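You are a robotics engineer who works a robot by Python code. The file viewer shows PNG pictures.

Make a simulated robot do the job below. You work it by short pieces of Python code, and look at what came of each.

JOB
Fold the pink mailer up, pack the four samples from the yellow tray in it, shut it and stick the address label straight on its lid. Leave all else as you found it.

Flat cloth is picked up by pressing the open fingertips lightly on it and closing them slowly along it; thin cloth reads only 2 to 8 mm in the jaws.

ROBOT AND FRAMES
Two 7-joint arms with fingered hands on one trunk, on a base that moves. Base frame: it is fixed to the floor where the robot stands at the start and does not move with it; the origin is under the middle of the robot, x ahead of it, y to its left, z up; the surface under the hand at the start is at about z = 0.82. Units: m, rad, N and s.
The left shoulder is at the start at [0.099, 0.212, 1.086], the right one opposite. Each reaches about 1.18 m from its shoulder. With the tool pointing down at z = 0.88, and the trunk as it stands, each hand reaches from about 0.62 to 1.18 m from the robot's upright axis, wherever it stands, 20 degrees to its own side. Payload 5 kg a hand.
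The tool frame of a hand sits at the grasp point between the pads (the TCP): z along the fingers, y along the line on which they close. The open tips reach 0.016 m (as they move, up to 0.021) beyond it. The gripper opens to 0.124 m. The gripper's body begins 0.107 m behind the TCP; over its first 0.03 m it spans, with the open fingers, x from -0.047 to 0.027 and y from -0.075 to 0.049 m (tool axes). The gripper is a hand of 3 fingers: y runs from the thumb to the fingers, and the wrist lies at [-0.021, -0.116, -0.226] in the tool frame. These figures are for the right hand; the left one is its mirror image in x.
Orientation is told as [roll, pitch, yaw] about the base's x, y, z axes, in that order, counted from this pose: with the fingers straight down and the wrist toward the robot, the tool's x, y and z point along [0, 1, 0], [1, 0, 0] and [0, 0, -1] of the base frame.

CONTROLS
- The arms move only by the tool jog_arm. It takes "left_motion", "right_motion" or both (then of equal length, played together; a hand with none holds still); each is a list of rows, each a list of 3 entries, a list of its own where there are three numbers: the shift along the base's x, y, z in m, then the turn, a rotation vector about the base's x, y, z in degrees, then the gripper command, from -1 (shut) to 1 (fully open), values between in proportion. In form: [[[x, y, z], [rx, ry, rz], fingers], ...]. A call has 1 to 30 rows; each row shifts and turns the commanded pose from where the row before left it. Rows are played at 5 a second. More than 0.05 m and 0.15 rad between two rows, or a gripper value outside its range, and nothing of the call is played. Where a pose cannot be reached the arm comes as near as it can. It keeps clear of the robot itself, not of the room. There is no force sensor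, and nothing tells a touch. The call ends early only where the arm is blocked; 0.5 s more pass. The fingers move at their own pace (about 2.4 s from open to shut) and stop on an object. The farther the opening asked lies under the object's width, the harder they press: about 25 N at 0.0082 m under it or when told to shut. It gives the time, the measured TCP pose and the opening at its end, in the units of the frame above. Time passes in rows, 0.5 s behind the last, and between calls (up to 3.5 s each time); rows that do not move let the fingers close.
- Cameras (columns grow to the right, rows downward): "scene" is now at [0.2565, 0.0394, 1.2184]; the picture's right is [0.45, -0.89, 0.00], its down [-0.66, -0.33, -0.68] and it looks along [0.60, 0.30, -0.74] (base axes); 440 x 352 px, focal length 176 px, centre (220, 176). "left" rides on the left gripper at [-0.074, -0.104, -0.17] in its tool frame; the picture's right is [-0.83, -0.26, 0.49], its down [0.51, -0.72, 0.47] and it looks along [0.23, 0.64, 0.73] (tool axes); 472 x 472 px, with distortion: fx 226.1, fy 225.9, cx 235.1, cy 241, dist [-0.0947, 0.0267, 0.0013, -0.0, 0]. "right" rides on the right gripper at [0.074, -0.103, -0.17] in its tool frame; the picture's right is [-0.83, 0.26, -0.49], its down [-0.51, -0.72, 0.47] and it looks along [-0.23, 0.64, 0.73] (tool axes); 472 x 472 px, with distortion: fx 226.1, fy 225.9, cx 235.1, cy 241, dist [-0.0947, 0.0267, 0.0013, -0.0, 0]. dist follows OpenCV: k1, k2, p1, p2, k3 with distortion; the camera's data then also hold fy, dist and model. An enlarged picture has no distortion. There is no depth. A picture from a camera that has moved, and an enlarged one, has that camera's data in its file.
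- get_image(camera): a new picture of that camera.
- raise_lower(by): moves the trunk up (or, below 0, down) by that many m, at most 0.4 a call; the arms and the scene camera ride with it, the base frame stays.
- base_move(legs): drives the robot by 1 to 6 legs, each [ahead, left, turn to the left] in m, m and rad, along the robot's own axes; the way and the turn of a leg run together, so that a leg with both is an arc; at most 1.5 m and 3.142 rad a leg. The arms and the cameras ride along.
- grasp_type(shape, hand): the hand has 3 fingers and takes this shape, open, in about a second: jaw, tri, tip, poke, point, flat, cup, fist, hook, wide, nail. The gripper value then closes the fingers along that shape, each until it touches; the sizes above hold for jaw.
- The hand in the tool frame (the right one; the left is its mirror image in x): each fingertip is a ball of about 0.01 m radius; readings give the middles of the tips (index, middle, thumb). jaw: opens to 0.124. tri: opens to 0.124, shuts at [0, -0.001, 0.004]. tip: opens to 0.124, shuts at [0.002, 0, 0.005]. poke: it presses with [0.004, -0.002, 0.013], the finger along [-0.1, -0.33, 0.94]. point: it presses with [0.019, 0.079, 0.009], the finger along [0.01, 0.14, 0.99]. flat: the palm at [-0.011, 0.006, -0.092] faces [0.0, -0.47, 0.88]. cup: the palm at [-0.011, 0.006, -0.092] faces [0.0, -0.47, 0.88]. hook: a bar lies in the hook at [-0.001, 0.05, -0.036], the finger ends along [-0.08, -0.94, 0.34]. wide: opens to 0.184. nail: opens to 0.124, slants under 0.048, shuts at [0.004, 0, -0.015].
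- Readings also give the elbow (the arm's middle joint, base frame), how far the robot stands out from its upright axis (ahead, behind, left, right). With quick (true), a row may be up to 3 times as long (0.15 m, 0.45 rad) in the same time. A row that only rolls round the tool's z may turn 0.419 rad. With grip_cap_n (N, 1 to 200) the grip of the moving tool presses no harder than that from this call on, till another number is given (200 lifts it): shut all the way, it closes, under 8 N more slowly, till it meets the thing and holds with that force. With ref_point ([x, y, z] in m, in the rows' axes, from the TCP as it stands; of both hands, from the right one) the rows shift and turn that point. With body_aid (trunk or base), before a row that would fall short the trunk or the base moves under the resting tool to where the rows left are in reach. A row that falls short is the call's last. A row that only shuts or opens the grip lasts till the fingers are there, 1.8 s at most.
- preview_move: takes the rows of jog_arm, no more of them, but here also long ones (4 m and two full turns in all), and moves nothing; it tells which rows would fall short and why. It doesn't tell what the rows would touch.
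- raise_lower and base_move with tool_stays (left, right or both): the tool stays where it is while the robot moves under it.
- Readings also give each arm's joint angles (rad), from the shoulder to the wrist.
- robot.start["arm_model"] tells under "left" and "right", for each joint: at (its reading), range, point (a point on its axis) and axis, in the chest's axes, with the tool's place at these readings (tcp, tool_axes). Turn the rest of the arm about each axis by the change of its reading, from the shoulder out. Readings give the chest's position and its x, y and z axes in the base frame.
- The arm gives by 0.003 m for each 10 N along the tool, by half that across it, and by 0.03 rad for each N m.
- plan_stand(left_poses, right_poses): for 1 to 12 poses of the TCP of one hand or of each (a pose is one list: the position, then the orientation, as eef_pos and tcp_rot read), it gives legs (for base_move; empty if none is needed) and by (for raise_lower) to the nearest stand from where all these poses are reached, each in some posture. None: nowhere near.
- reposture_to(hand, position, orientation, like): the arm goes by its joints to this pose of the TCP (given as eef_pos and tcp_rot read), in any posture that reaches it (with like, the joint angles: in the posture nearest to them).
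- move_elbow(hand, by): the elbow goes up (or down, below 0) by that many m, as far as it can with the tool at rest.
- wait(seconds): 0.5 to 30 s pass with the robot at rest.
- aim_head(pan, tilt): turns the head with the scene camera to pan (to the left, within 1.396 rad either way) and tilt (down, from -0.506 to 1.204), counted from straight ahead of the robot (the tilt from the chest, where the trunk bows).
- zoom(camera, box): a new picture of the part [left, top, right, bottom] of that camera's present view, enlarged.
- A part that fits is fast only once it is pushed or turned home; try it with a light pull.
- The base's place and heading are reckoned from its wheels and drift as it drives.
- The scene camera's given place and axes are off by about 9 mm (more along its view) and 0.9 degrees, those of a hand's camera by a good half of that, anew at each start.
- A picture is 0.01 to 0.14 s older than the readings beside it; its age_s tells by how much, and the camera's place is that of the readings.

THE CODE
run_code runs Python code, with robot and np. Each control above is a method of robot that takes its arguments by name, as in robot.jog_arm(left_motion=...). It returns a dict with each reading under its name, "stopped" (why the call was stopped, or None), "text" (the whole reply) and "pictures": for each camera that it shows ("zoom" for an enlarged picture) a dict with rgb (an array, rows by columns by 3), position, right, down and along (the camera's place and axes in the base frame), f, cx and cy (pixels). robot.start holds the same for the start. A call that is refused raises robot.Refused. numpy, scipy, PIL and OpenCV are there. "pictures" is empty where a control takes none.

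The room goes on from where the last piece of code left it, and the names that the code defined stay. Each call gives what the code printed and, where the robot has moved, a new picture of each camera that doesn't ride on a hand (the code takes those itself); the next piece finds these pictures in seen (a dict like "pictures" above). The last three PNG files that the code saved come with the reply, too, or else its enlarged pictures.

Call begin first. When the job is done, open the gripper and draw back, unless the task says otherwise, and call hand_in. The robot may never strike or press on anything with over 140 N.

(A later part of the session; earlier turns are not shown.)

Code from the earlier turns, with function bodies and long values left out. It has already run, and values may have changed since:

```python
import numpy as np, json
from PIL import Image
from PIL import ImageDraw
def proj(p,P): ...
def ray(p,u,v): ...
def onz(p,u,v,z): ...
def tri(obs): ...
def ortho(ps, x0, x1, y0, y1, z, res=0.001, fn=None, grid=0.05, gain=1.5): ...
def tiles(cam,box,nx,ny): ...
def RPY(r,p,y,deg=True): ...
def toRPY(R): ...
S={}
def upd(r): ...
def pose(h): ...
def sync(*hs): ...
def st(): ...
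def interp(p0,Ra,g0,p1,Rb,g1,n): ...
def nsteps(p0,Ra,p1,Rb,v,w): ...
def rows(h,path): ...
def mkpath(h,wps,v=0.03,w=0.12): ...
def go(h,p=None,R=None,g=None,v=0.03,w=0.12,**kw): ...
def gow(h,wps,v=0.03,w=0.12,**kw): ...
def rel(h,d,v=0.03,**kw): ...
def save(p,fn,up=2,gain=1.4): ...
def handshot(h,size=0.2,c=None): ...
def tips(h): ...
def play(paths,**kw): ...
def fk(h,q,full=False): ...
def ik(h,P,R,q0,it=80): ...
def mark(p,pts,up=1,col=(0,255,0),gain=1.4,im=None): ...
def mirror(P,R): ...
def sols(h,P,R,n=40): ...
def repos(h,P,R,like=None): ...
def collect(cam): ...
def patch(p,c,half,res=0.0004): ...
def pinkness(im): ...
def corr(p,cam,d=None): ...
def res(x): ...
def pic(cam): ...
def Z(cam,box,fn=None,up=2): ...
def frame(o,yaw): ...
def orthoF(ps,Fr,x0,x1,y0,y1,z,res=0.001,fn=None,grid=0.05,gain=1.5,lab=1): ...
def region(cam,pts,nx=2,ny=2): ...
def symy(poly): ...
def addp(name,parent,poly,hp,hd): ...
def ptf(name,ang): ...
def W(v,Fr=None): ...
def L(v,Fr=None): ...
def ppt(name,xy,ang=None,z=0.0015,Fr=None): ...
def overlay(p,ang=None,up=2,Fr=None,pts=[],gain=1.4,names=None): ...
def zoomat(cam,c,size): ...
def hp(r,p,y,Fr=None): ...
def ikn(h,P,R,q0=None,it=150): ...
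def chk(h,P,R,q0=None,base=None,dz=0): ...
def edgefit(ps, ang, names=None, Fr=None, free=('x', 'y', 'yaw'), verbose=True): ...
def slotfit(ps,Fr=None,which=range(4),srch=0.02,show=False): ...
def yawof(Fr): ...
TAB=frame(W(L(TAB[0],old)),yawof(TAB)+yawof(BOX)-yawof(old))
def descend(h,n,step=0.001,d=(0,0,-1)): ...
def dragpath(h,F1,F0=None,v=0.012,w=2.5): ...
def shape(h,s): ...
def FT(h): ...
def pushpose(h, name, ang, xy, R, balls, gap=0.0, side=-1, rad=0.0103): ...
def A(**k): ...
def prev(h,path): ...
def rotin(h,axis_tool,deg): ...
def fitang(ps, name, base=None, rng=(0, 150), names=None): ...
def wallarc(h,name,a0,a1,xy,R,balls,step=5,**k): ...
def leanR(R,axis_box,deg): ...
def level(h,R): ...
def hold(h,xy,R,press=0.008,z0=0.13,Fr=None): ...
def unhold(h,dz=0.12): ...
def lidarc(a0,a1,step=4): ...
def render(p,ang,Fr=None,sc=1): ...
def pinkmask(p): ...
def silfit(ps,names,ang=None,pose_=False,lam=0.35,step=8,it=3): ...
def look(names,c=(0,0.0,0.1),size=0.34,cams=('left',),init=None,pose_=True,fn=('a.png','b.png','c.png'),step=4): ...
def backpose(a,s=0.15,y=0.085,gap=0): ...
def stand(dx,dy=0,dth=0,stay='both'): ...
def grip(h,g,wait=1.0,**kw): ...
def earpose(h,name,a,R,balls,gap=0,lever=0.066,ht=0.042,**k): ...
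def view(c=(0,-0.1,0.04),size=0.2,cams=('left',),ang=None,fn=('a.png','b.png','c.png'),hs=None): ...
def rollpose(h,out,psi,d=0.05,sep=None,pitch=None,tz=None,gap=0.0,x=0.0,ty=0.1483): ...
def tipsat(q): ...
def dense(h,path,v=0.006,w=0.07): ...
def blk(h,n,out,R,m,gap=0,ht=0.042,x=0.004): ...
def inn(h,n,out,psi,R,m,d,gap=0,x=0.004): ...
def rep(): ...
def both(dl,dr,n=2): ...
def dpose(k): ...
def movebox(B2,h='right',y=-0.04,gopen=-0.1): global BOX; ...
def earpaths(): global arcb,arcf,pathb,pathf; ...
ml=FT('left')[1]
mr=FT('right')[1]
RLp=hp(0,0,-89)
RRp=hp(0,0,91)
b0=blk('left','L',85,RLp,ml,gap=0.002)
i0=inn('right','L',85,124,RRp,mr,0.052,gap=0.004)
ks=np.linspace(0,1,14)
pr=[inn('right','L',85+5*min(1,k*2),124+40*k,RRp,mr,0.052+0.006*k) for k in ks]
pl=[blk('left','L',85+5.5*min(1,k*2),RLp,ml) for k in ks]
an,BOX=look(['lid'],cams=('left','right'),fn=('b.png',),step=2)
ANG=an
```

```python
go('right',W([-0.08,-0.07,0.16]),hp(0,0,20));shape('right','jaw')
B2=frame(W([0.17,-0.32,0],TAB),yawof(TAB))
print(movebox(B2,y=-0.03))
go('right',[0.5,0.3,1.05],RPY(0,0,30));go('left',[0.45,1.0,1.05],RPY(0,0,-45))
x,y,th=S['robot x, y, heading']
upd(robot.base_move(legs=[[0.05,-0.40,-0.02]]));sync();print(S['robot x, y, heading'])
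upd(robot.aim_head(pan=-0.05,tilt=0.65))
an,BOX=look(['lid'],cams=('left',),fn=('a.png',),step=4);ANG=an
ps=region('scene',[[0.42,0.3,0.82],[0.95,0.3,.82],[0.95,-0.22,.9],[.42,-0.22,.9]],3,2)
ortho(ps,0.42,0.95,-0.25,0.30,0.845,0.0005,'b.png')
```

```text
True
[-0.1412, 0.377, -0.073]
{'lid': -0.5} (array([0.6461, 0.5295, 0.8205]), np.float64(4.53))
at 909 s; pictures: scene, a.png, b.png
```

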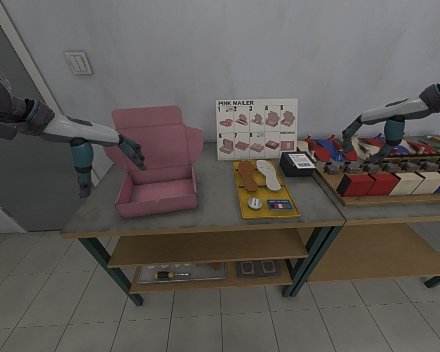

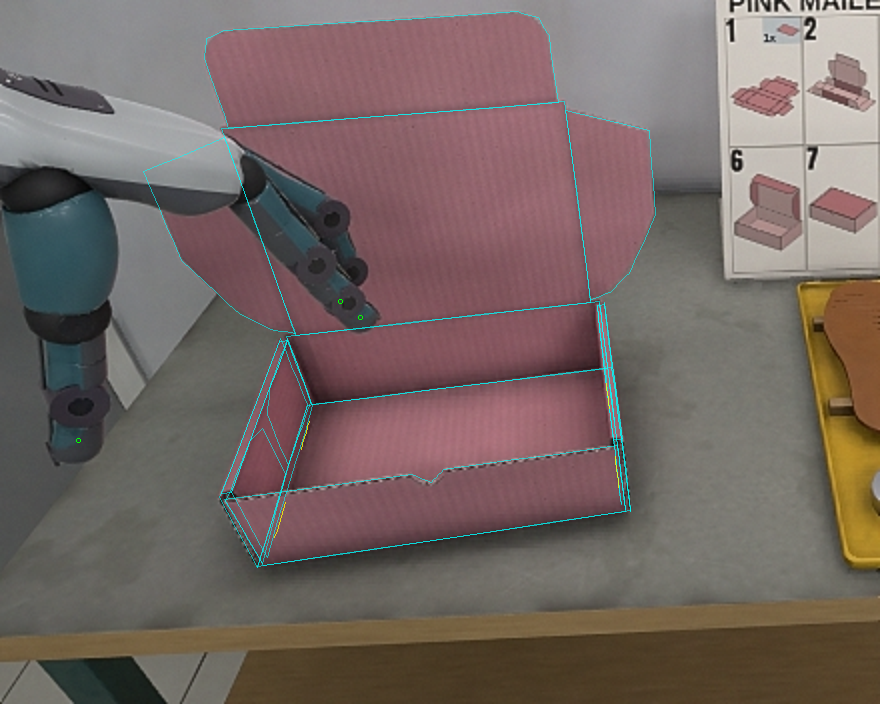

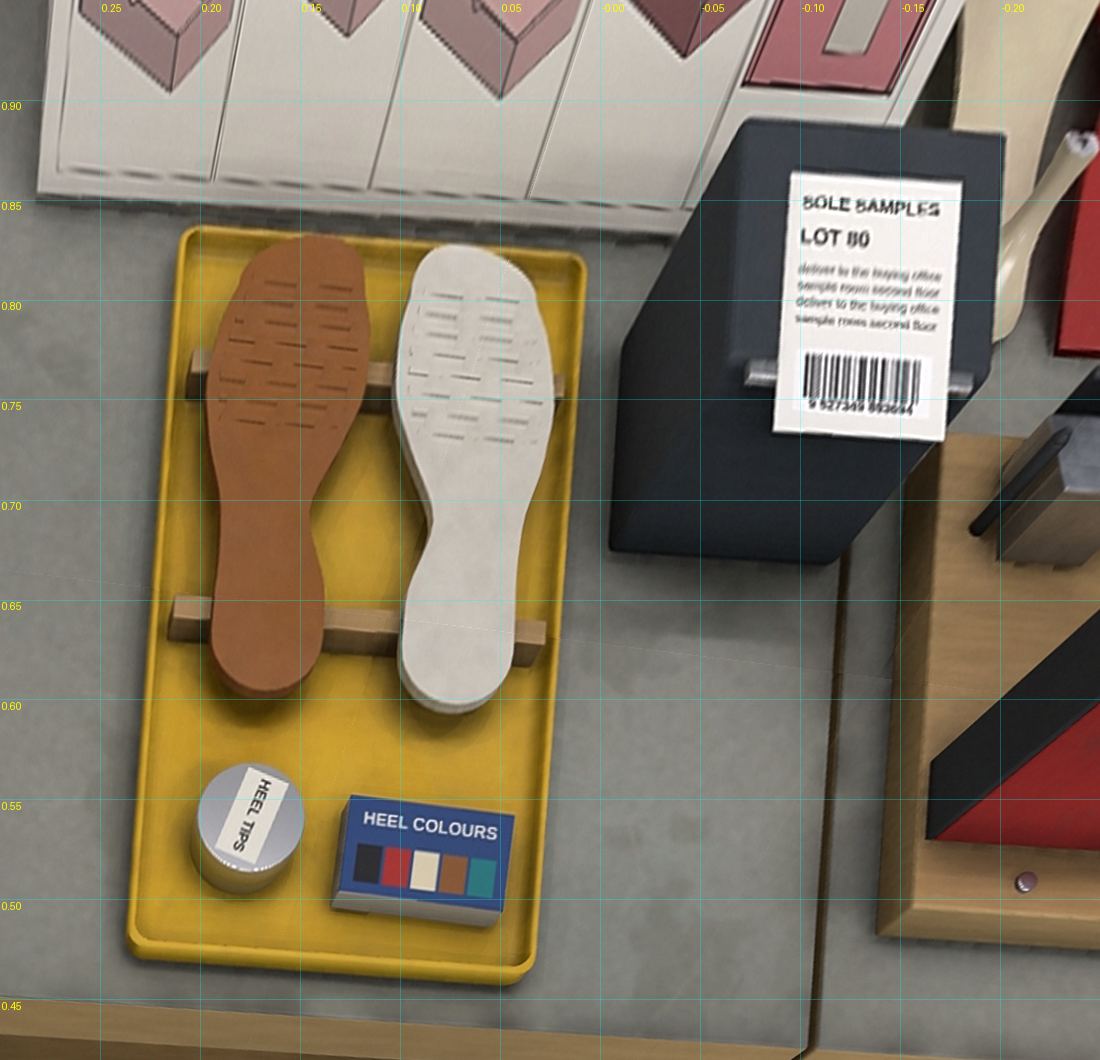

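```python
go('left',[0.42,0.85,1.05],RPY(0,0,-45))
V={}
V['s']=ps
go('right',[0.62,0.0,1.03],RPY(0,15,60));upd(robot.wait(seconds=0.7))
V['r1']=region('right',[[0.45,0.25,0.82],[0.88,0.25,.82],[0.88,0.0,.85],[.45,0.0,.85]],2,2)
go('right',[0.60,-0.12,1.05],RPY(0,10,-10));upd(robot.wait(seconds=0.7))
V['r2']=region('right',[[0.45,0.25,0.82],[0.88,0.25,.82],[0.88,-0.15,.92],[.45,-0.15,.85]],2,2)
save(V['r1'][0],'a.png');save(V['r2'][0],'b.png')
def orthoA(ps,c,hx,hy,z,res=0.0005):
    return np.array(ortho(ps,c[0]-hx,c[0]+hx,c[1]-hy,c[1]+hy,z,res,grid=0,gain=1.0)).astype(np.float32)
def height(pa,pb,c,hx,hy,zs):
    out=[]
    for z in zs:
        a=orthoA(pa,c,hx,hy,z);b=orthoA(pb,c,hx,hy,z);a-=a.mean((0,1));b-=b.mean((0,1))
        out.append((a*b).sum()/np.sqrt((a*a).sum()*(b*b).sum()))
    i=int(np.argmax(out));return round(zs[i],4),round(float(out[i]),2)
zs=np.arange(0.825,0.865,0.001)
for n,c,hx,hy in[('tin',(0.54,0.175),0.022,0.022),('swatch',(0.52,0.088),0.022,0.036),('brown heel',(0.66,0.168),0.03,0.035),('white heel',(0.65,0.07),0.03,0.035),('brown toe',(0.77,0.155),0.03,0.045),('white toe',(0.77,0.062),0.03,0.045)]:
    print(n,height(V['s'],V['r1'],c,hx,hy,zs),height(V['s'],V['r2'],c,hx,hy,zs),height(V['r1'],V['r2'],c,hx,hy,zs))
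```

```text
code85:16: RuntimeWarning: invalid value encountered in scalar divide
  out.append((a*b).sum()/np.sqrt((a*a).sum()*(b*b).sum()))
tin (np.float64(0.842), 0.65) (np.float64(0.847), nan) (np.float64(0.847), nan)
swatch (np.float64(0.837), 0.84) (np.float64(0.837), 0.88) (np.float64(0.84), 0.93)
brown heel (np.float64(0.836), 0.17) (np.float64(0.839), 0.22) (np.float64(0.825), 0.85)
white heel (np.float64(0.842), 0.89) (np.float64(0.843), 0.89) (np.float64(0.854), 0.98)
brown toe (np.float64(0.861), 0.1) (np.float64(0.841), 0.4) (np.float64(0.865), 0.39)
white toe (np.float64(0.825), 0.3) (np.float64(0.843), 0.89) (np.float64(0.865), 0.24)
at 918 s; pictures: scene, a.png, b.png
```

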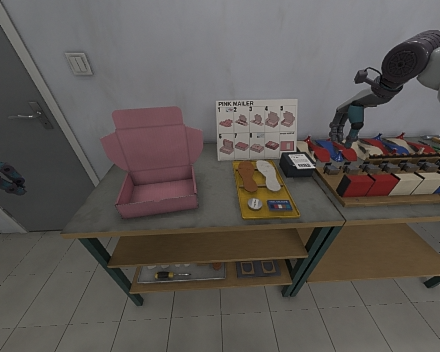

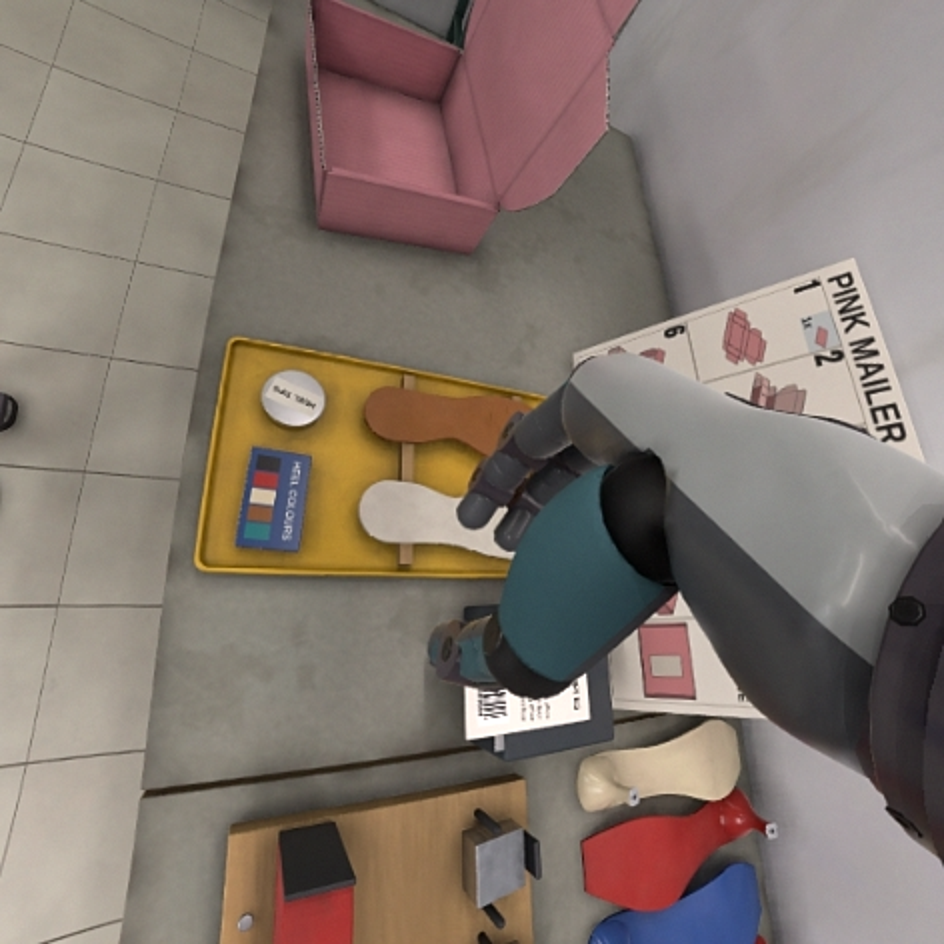

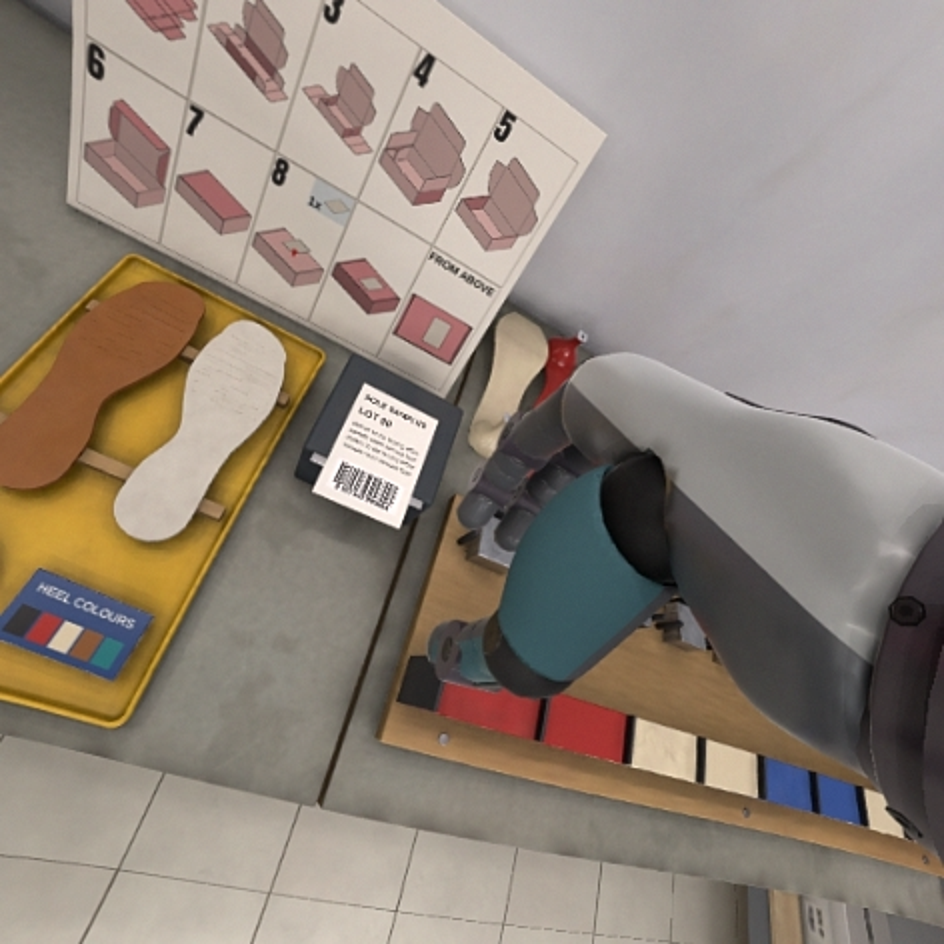

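```python
go('right',[0.66,0.02,1.02],RPY(0,15,-15));upd(robot.wait(seconds=0.7))
V['r3']=region('right',[[0.45,0.25,0.82],[0.88,0.25,.82],[0.88,0.0,.85],[.45,0.0,.85]],2,2)
for n,c,hx,hy in[('tin',(0.54,0.175),0.022,0.022),('swatch',(0.52,0.088),0.022,0.036),('brown heel',(0.66,0.168),0.03,0.035),('white heel',(0.65,0.07),0.03,0.035),('brown toe',(0.77,0.155),0.03,0.045),('white toe',(0.77,0.062),0.03,0.045)]:
    print(n,height(V['s'],V['r3'],c,hx,hy,zs),height(V['r1'],V['r3'],c,hx,hy,zs))
a=ortho(V['r3'],0.45,0.87,-0.02,0.26,0.842,0.0005,gain=1.3,grid=0.02);b=ortho(V['s'],0.45,0.87,-0.02,0.26,0.842,0.0005,grid=0.02)
Image.fromarray(np.hstack([np.array(a),np.array(b)])).save('a.png')
save(zoomat('scene',[0.62,0.12,0.835],0.13),'b.png',gain=1.6)
```

```text
tin (np.float64(0.84), 0.51) (np.float64(0.838), 0.84)
swatch (np.float64(0.836), 0.83) (np.float64(0.833), 0.95)
brown heel (np.float64(0.836), 0.17) (np.float64(0.838), 0.75)
white heel (np.float64(0.844), 0.9) (np.float64(0.84), 0.94)
brown toe (np.float64(0.838), 0.32) (np.float64(0.855), 0.1)
white toe (np.float64(0.844), 0.9) (np.float64(0.825), 0.14)
at 920 s; pictures: scene, a.png, b.png
```

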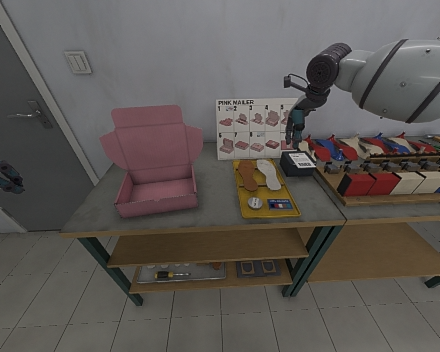

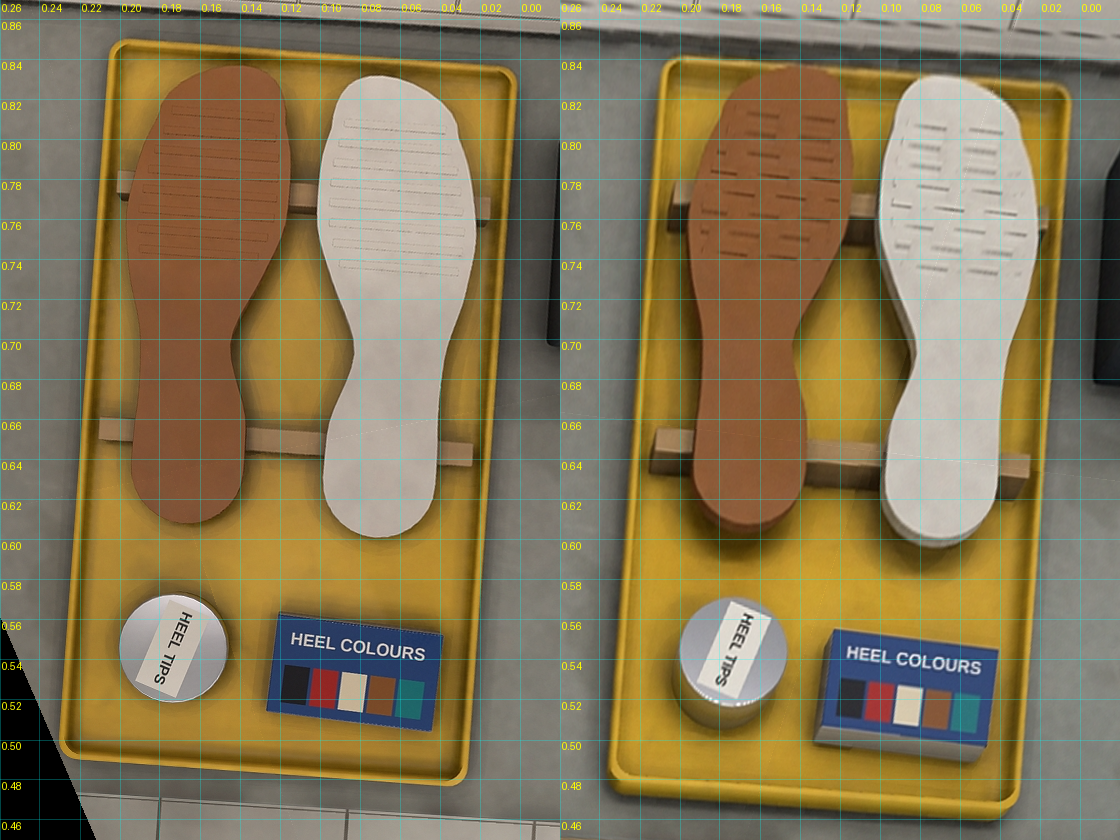

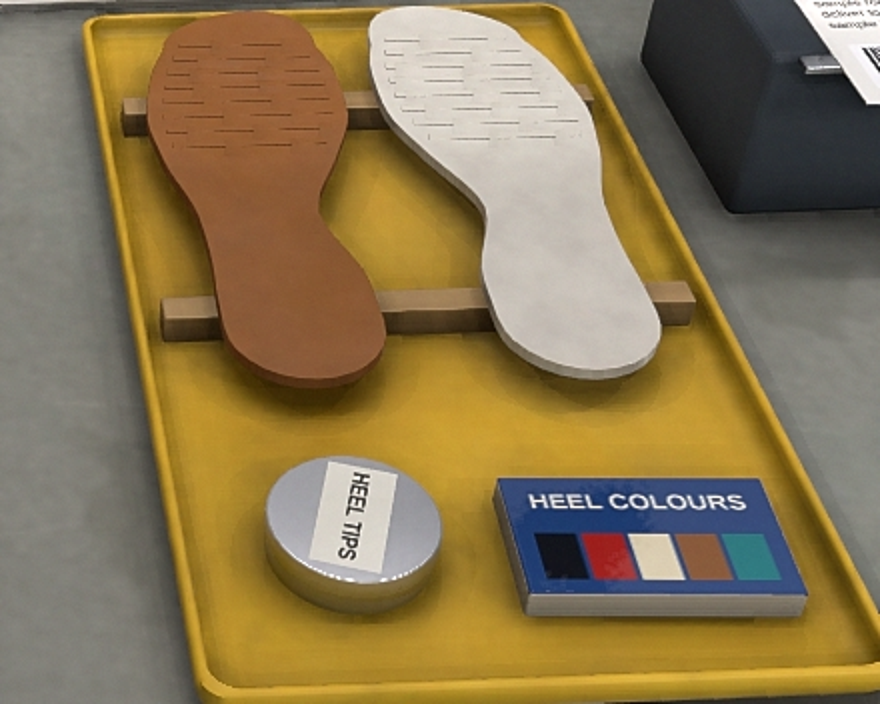

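```python
Rb=RPY(0,0,88);Pb=np.array([0.697,0.167,0.8435])
go('right',[0.66,0.12,1.0],Rb,-0.12);go('right',Pb+[0,0,0.04]);upd(robot.wait(seconds=0.7))
def fine(h,P,n=1):
    # take out the steady position error
    for k in range(n):
        upd(robot.wait(seconds=0.5));e=np.array(P)-pose(h)[0]
        if np.linalg.norm(e)>0.0008: rel(h,e)
fine('right',Pb+[0,0,0.04]);rel('right',[0,0,-0.04],v=0.008);upd(robot.wait(seconds=0.5));st();print(np.array(tips('right')))
mark(zoomat('scene',Pb,0.1),tips('right'),2,gain=1.6).save('a.png');mark(zoomat('right',Pb,0.1),tips('right'),2).save('b.png')
```

```text
left [0.4184 0.8484 1.0503] [  0.4   0.1 -45. ] w 0.1195 jaw err mm [-1.6 -1.6  0.3] deg [ 0.3 -0.2  0. ]
right [0.6973 0.1661 0.8437] [-0.1  0.  88.1] w 0.0538 jaw err mm [-1.1 -0.9  0.2] deg [-0.  -0.1  0.1]
[[0.6906 0.2019 0.8387]
 [0.7147 0.2015 0.8385]
 [0.6962 0.1273 0.8413]]
at 929 s; pictures: scene, a.png, b.png
```

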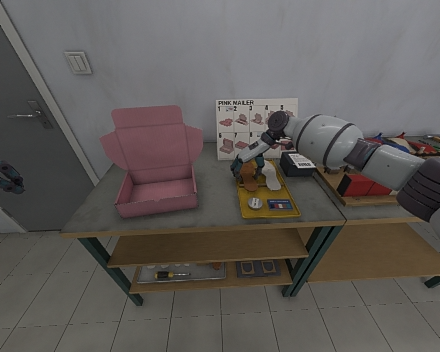

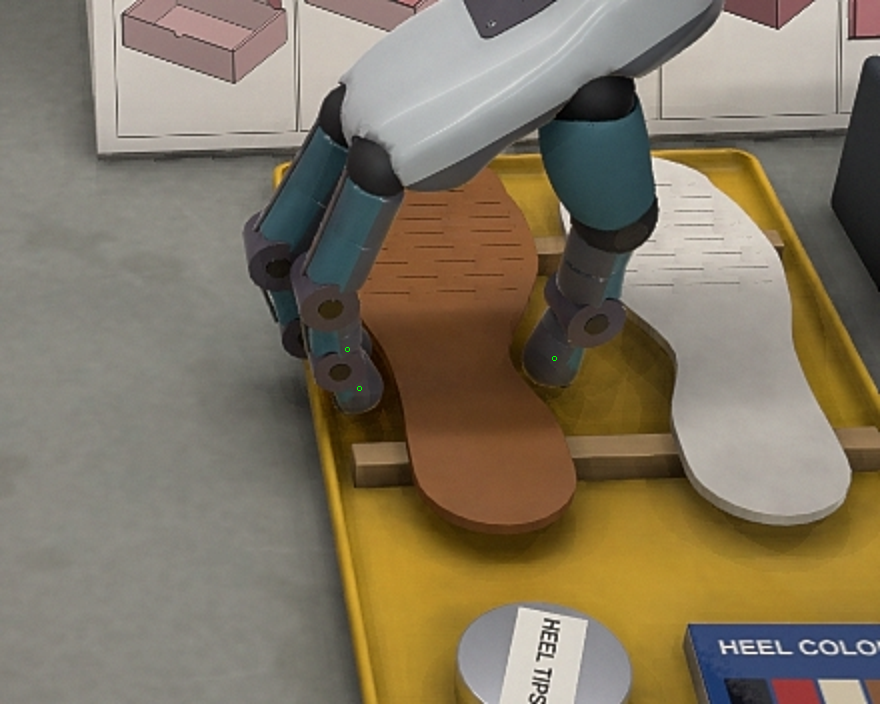

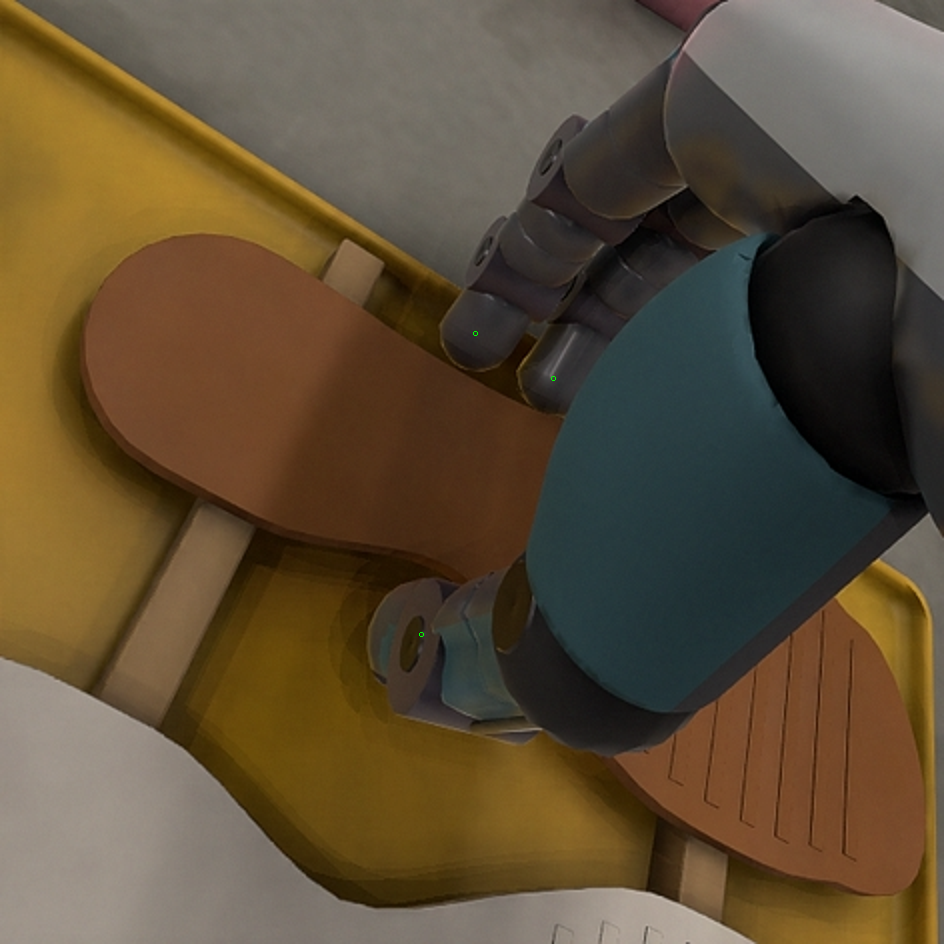

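```python
rel('right',[0,0.0015,-0.0018]);grip('right',-1,0.7,grip_cap_n=14);st();print(np.array(tips('right')))
rel('right',[0,0,0.03],v=0.006);upd(robot.wait(seconds=0.7));st();print(np.array(tips('right')))
mark(zoomat('scene',Pb+[0,0,0.03],0.13),tips('right'),2,gain=1.6).save('a.png');mark(pic('right'),tips('right'),2).save('b.png')
```

```text
left [0.4184 0.8484 1.0502] [  0.4  -0.1 -45. ] w 0.1195 jaw err mm [-1.6 -1.6  0.2] deg [ 0.2 -0.3  0. ]
right [0.6969 0.1666 0.8427] [-0.1  0.  88.1] w 0.0423 jaw err mm [-1.5 -1.9  1. ] deg [-0.  -0.1  0.1]
[[0.6897 0.1946 0.8372]
 [0.7134 0.1972 0.8368]
 [0.6956 0.1334 0.8394]]
left [0.4184 0.8484 1.0502] [  0.4   0.1 -45. ] w 0.1195 jaw err mm [-1.6 -1.6  0.2] deg [ 0.3 -0.2  0. ]
right [0.6975 0.1677 0.8719] [-0.1 -0.1 88.1] w 0.0419 jaw err mm [-0.9 -0.8  0.2] deg [ 0.1 -0.1  0.1]
[[0.6903 0.1957 0.8664]
 [0.714  0.1983 0.8661]
 [0.6962 0.1345 0.8686]]
at 933 s; pictures: scene, a.png, b.png
```

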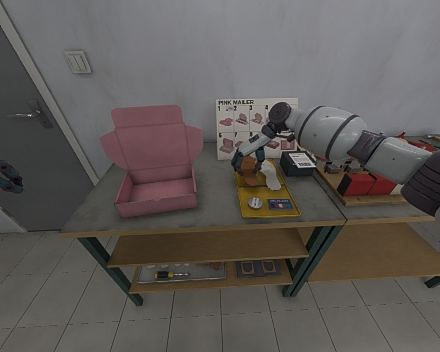

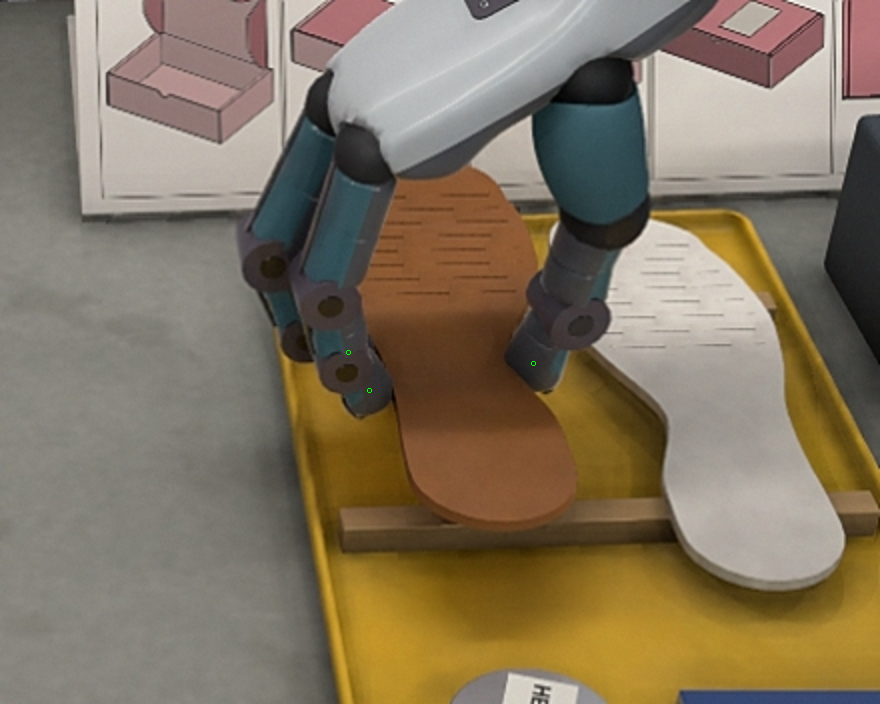

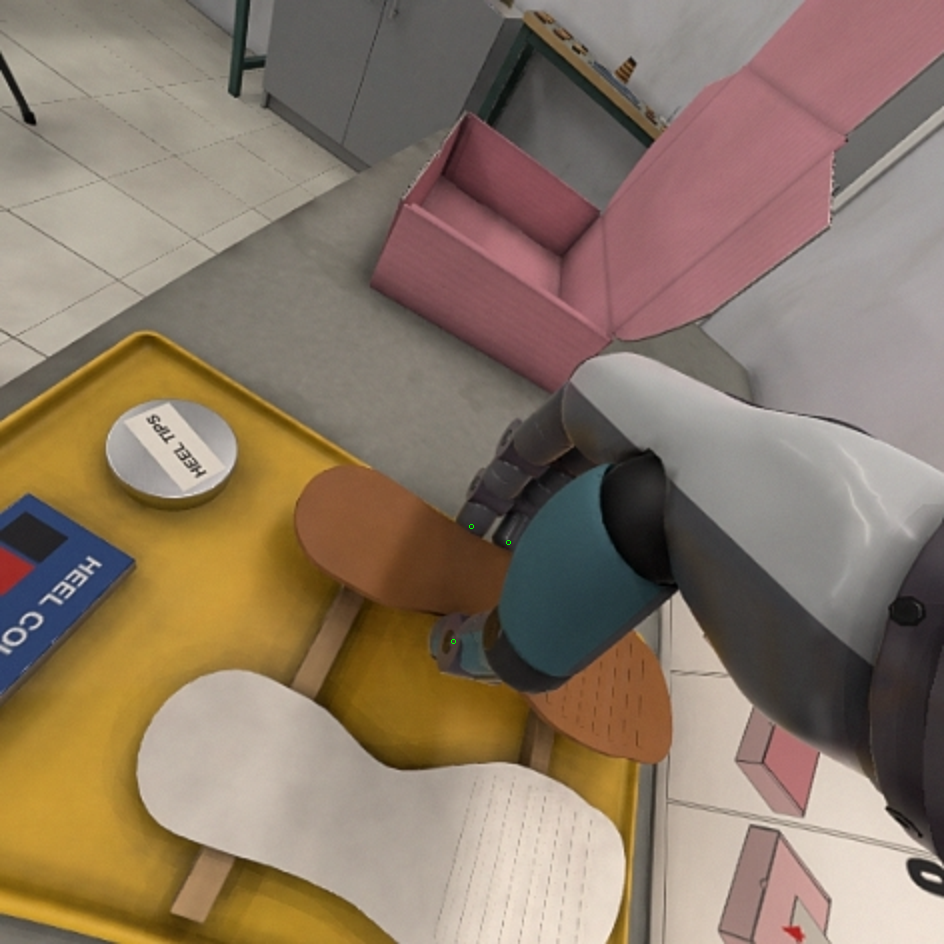

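```python
Pq=W([0.018,0.026,0.105]);Rq=hp(0,0,1)
wps=[([0.66,0.17,0.98],None),([0.58,0.33,0.98],RPY(0,0,30)),(W([-0.01,0.026,0.14]),Rq),(Pq,Rq)]
t=prev('right',mkpath('right',wps)+[(W([0.018,0.026,0.018]),Rq,-1)]);print(t)
if t.startswith('every'):
    gow('right',wps,v=0.025,w=0.09);upd(robot.wait(seconds=0.7));st()
    ps=region('scene',W(np.array([[-0.12,0.17,0.1],[0.12,0.17,0.1],[0.12,-0.17,0.1],[-0.12,-0.17,0.0]])),2,1)
    orthoF(ps,BOX,-0.12,0.12,-0.16,0.16,0.1035,0.0004,'a.png',grid=0.02)
    overlay(pic('right')).save('b.png')
```

```text
every row is in reach
left [0.4183 0.8484 1.0503] [  0.4  -0.1 -45. ] w 0.1195 jaw err mm [-1.7 -1.6  0.3] deg [ 0.2 -0.3  0. ]
right [0.66   0.5551 0.9233] [-0.1  0.1  6. ] w 0.0416 jaw err mm [-2.  -1.8 -2.2] deg [-0.1  0.   0.5]
at 940 s; pictures: scene, a.png, b.png
```

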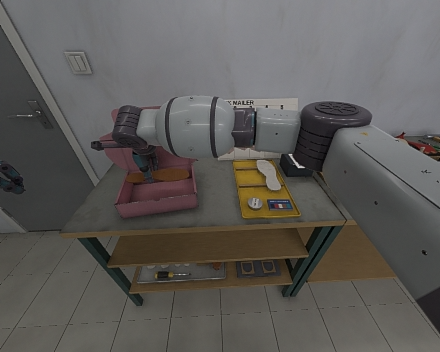

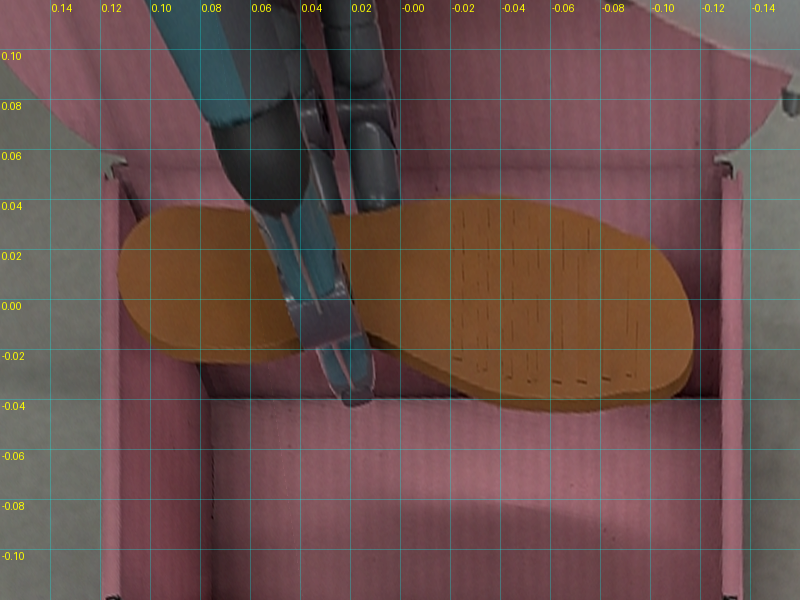

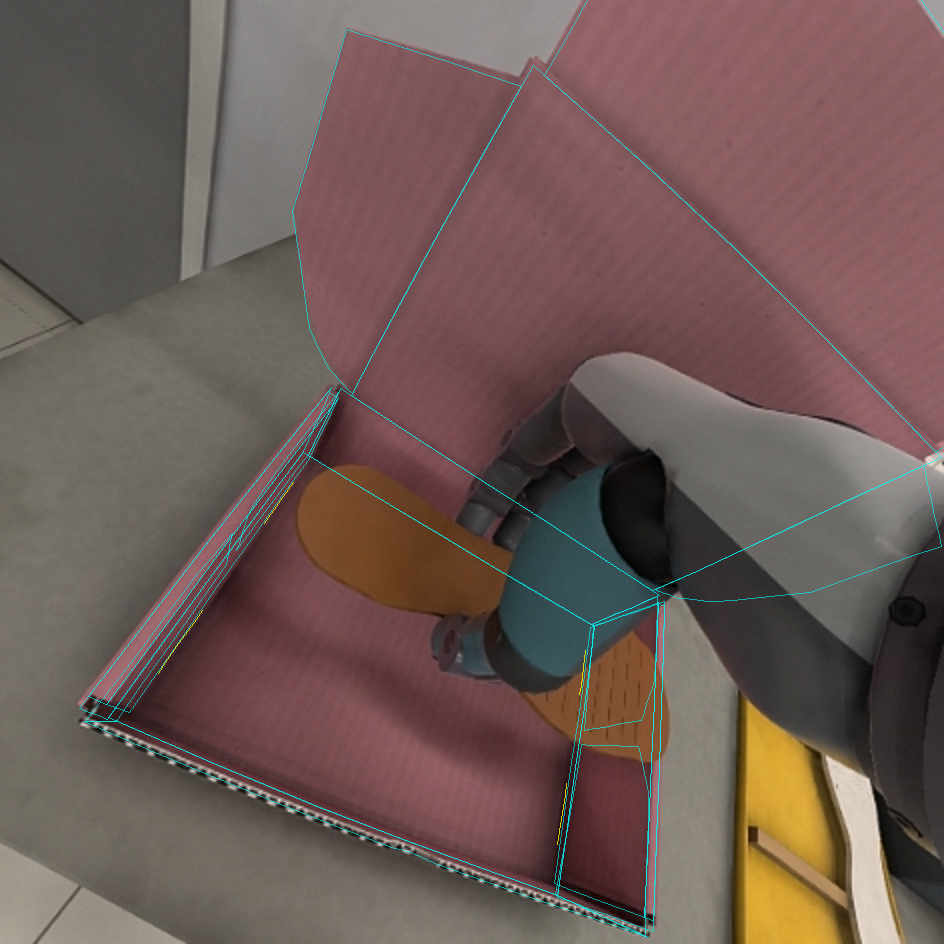

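```python
go('right',W([0.020,0.029,0.105]));go('right',W([0.020,0.029,0.03]),v=0.012);go('right',W([0.020,0.029,0.0195]),v=0.004);upd(robot.wait(seconds=0.5));print([L(t) for t in tips('right')])
grip('right',-0.15,0.5);grip('right',0.0,0.3);rel('right',[0,0,0.03],v=0.008);rel('right',[0,0,0.11])
gow('right',[([0.5,0.2,1.03],RPY(0,0,30)),([0.45,-0.2,1.08],RPY(0,0,30))])
Rw=RPY(0,0,-90);Pw=np.array([0.695,0.0615,0.842])
pl=mkpath('left',[([0.5,0.45,1.06],RPY(0,0,-60),-0.13),([0.62,0.12,1.02],Rw),(Pw+[0,0,0.09],Rw)])
print(prev('left',pl+[(Pw,Rw,0)]))
overlay(zoomat('scene',W([0,0,0.03]),0.2)).save('a.png')
ps=region('scene',[[0.62,0.05,0.82],[0.9,0.05,.82],[0.9,-0.2,.95],[.62,-0.2,.95]],1,1)
for z in np.arange(0.89,0.93,0.004): print(round(z,3),height(ps,V['r2'],(0.72,-0.07),0.035,0.025,np.array([z])))
save(ps[1],'b.png')
```

```text
[array([0.0466, 0.0369, 0.0147]), array([0.0506, 0.0134, 0.0143]), array([-0.0144,  0.0271,  0.0163])]
Traceback (most recent call last):
  File "code90", line 3, in <module>
    grip('right',-0.15,0.5);grip('right',0.0,0.3);rel('right',[0,0,0.03],v=0.008);rel('right',[0,0,0.11])
                            ~~~~^^^^^^^^^^^^^^^^^
  File "code53", line 5, in grip
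    if wait: upd(robot.wait(seconds=wait))
                 ~~~~~~~~~~^^^^^^^^^^^^^^
Refused: 0.3 is not a number from 0.5 to 30
at 948 s; pictures: scene
```

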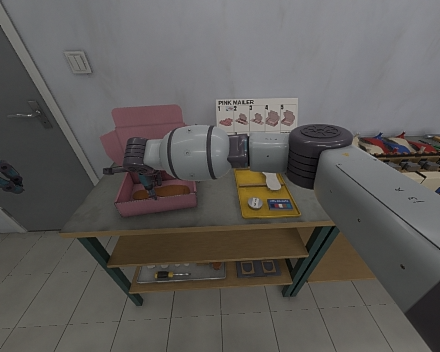

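```python
print(S['right_width']);rel('right',[0,0,0.03],v=0.008);rel('right',[0,0,0.11])
gow('right',[([0.5,0.2,1.03],RPY(0,0,30)),([0.45,-0.2,1.08],RPY(0,0,30))])
Rw=RPY(0,0,-90);Pw=np.array([0.695,0.0615,0.842])
pl=mkpath('left',[([0.5,0.45,1.06],RPY(0,0,-60),-0.13),([0.62,0.12,1.02],Rw),(Pw+[0,0,0.09],Rw)])
print(prev('left',pl+[(Pw,Rw,0)]))
overlay(zoomat('scene',W([0,0,0.03]),0.2)).save('a.png')
psd=region('scene',[[0.62,0.05,0.82],[0.9,0.05,.82],[0.9,-0.2,.95],[.62,-0.2,.95]],1,1)
zd=height(psd,V['r2'],(0.72,-0.07),0.035,0.025,np.arange(0.87,0.95,0.001));print(zd)
a=ortho(psd,0.62,0.86,-0.18,0.06,zd[0],0.0005,grid=0.02);b=ortho(V['r2'],0.62,0.86,-0.18,0.06,zd[0],0.0005,grid=0.02,gain=1.2)
Image.fromarray(np.hstack([np.array(a),np.array(b)])).save('b.png')
```

```text
0.0614
every row is in reach
(np.float64(0.898), 0.75)
at 956 s; pictures: scene, a.png, b.png
```

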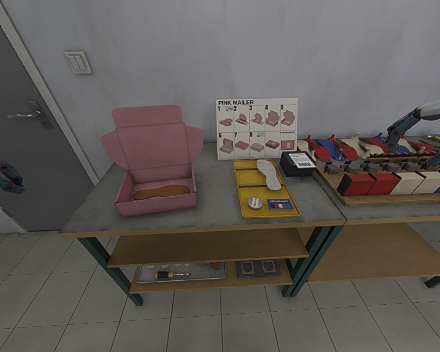

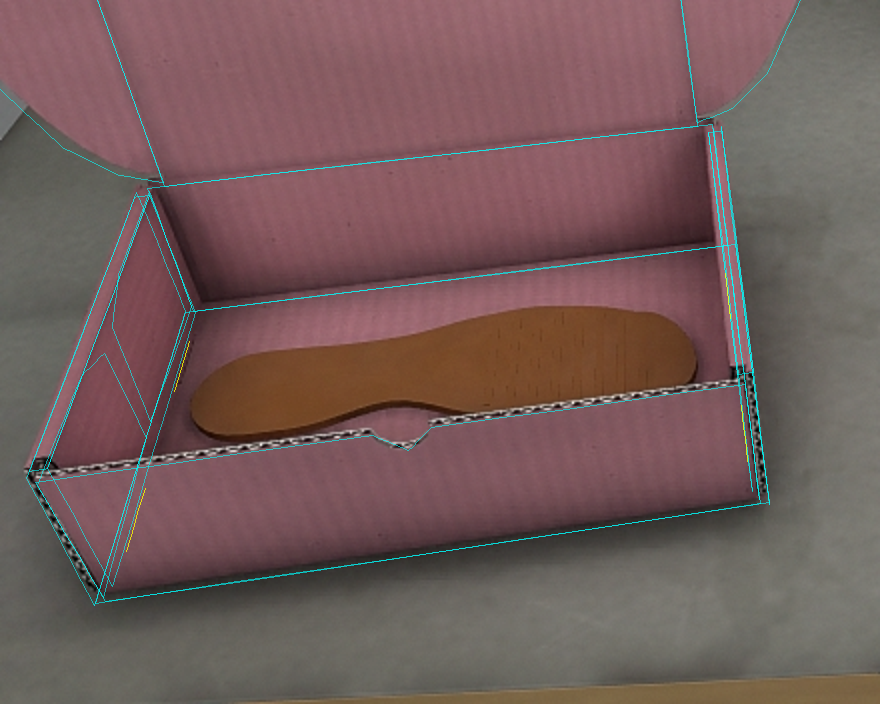

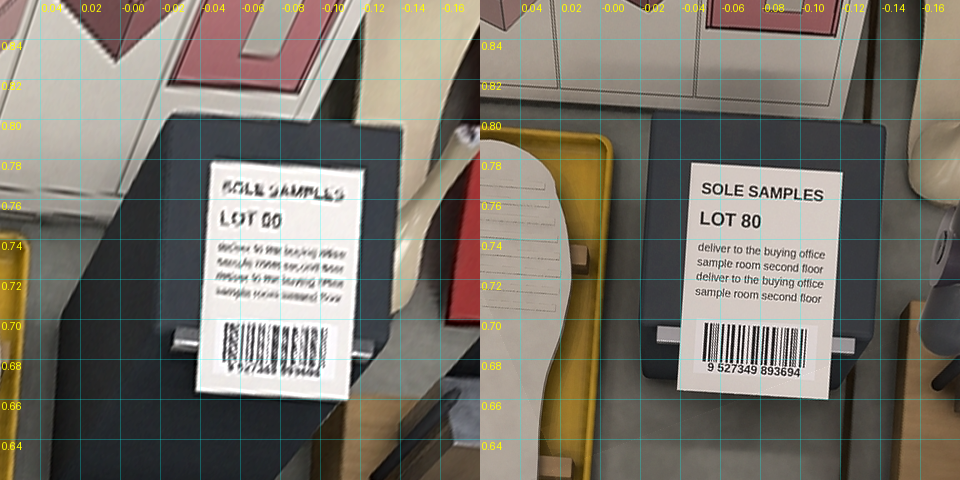

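```python
Rw=RPY(0,0,-93);Pw=np.array([0.687,0.0615,0.842])
gow('left',[([0.5,0.45,1.06],RPY(0,0,-60),-0.13),([0.62,0.12,1.02],Rw),(Pw+[0,0,0.03],Rw)]);fine('left',Pw+[0,0,0.03]);upd(robot.wait(seconds=0.5));st()
print(np.array(tips('left')))
pl_=region('left',[[0.6,0.12,0.84],[0.76,0.12,.84],[0.76,0.0,.84],[.6,0.0,.84]],1,1)
im=ortho(pl_,0.6,0.76,-0.01,0.15,0.8405,0.0002,grid=0.02,gain=1.2);d=ImageDraw.Draw(im)
for t in tips('left'):
    u,v=(0.15-t[1])/0.0002,(0.76-t[0])/0.0002;d.ellipse([u-52,v-52,u+52,v+52],outline=(0,255,0))
im.save('a.png')
```

```text
left [0.6874 0.0607 0.8717] [  0.2   0.2 -92.7] w 0.054 jaw err mm [-2.7 -2.5 -1.2] deg [ 0.2 -0.2  0.3]
right [ 0.4494 -0.2013  1.0787] [ 0.  -0.1 30. ] w 0.0619 jaw err mm [-0.6 -1.3 -1.3] deg [ 0. -0. -0.]
[[0.6765 0.0241 0.8661]
 [0.7015 0.0233 0.8665]
 [0.6899 0.099  0.8676]]
at 965 s; pictures: scene, a.png
```

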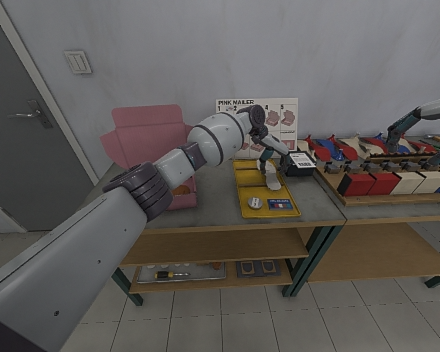

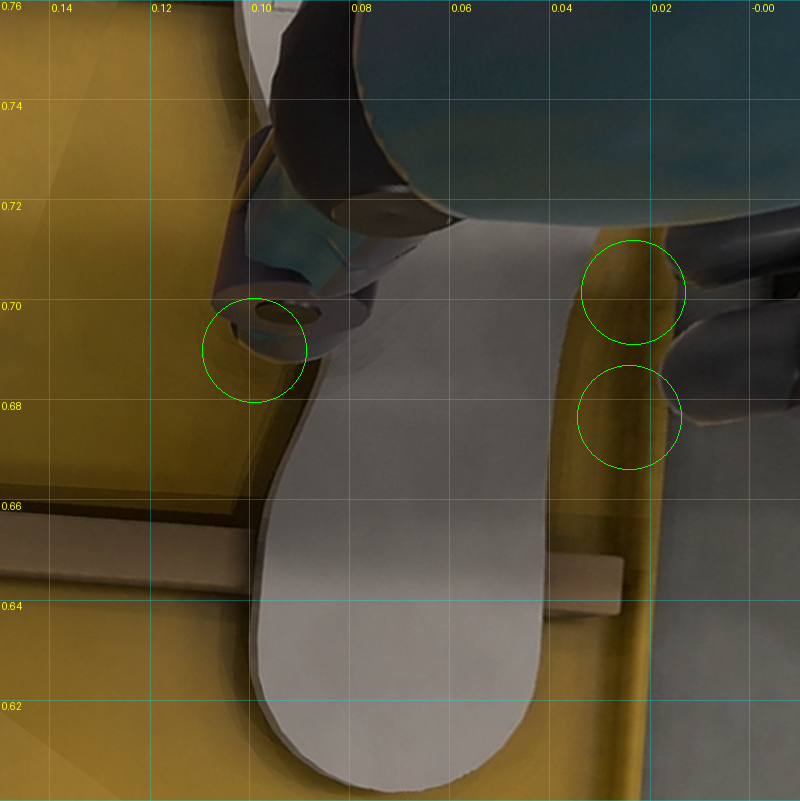

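```python
rel('left',[0,0.001,-0.029],v=0.005);upd(robot.wait(seconds=0.5));st();print(np.array(tips('left')))
grip('left',-1,0.7,grip_cap_n=14);print(S['left_width'],np.array(tips('left')))
rel('left',[0,0,0.03],v=0.006);upd(robot.wait(seconds=0.7));print(S['left_width'])
mark(pic('left'),tips('left'),2).save('a.png');mark(zoomat('scene',Pw+[0,0,0.03],0.15),tips('left'),2,gain=1.6).save('b.png')
```

```text
left [0.6907 0.0628 0.8438] [  0.2   0.2 -92.7] w 0.0542 jaw err mm [ 0.6 -1.4 -0.1] deg [ 0.2 -0.2  0.3]
right [ 0.4476 -0.2009  1.0793] [ 0.  -0.1 30. ] w 0.0619 jaw err mm [-2.4 -0.9 -0.7] deg [ 0. -0. -0.]
[[0.6798 0.0262 0.8382]
 [0.7047 0.0258 0.8385]
 [0.6932 0.1011 0.8397]]
0.0443 [[0.6798 0.0334 0.839 ]
 [0.7039 0.0281 0.8388]
 [0.692  0.0936 0.841 ]]
0.0445
at 971 s; pictures: scene, a.png, b.png
```

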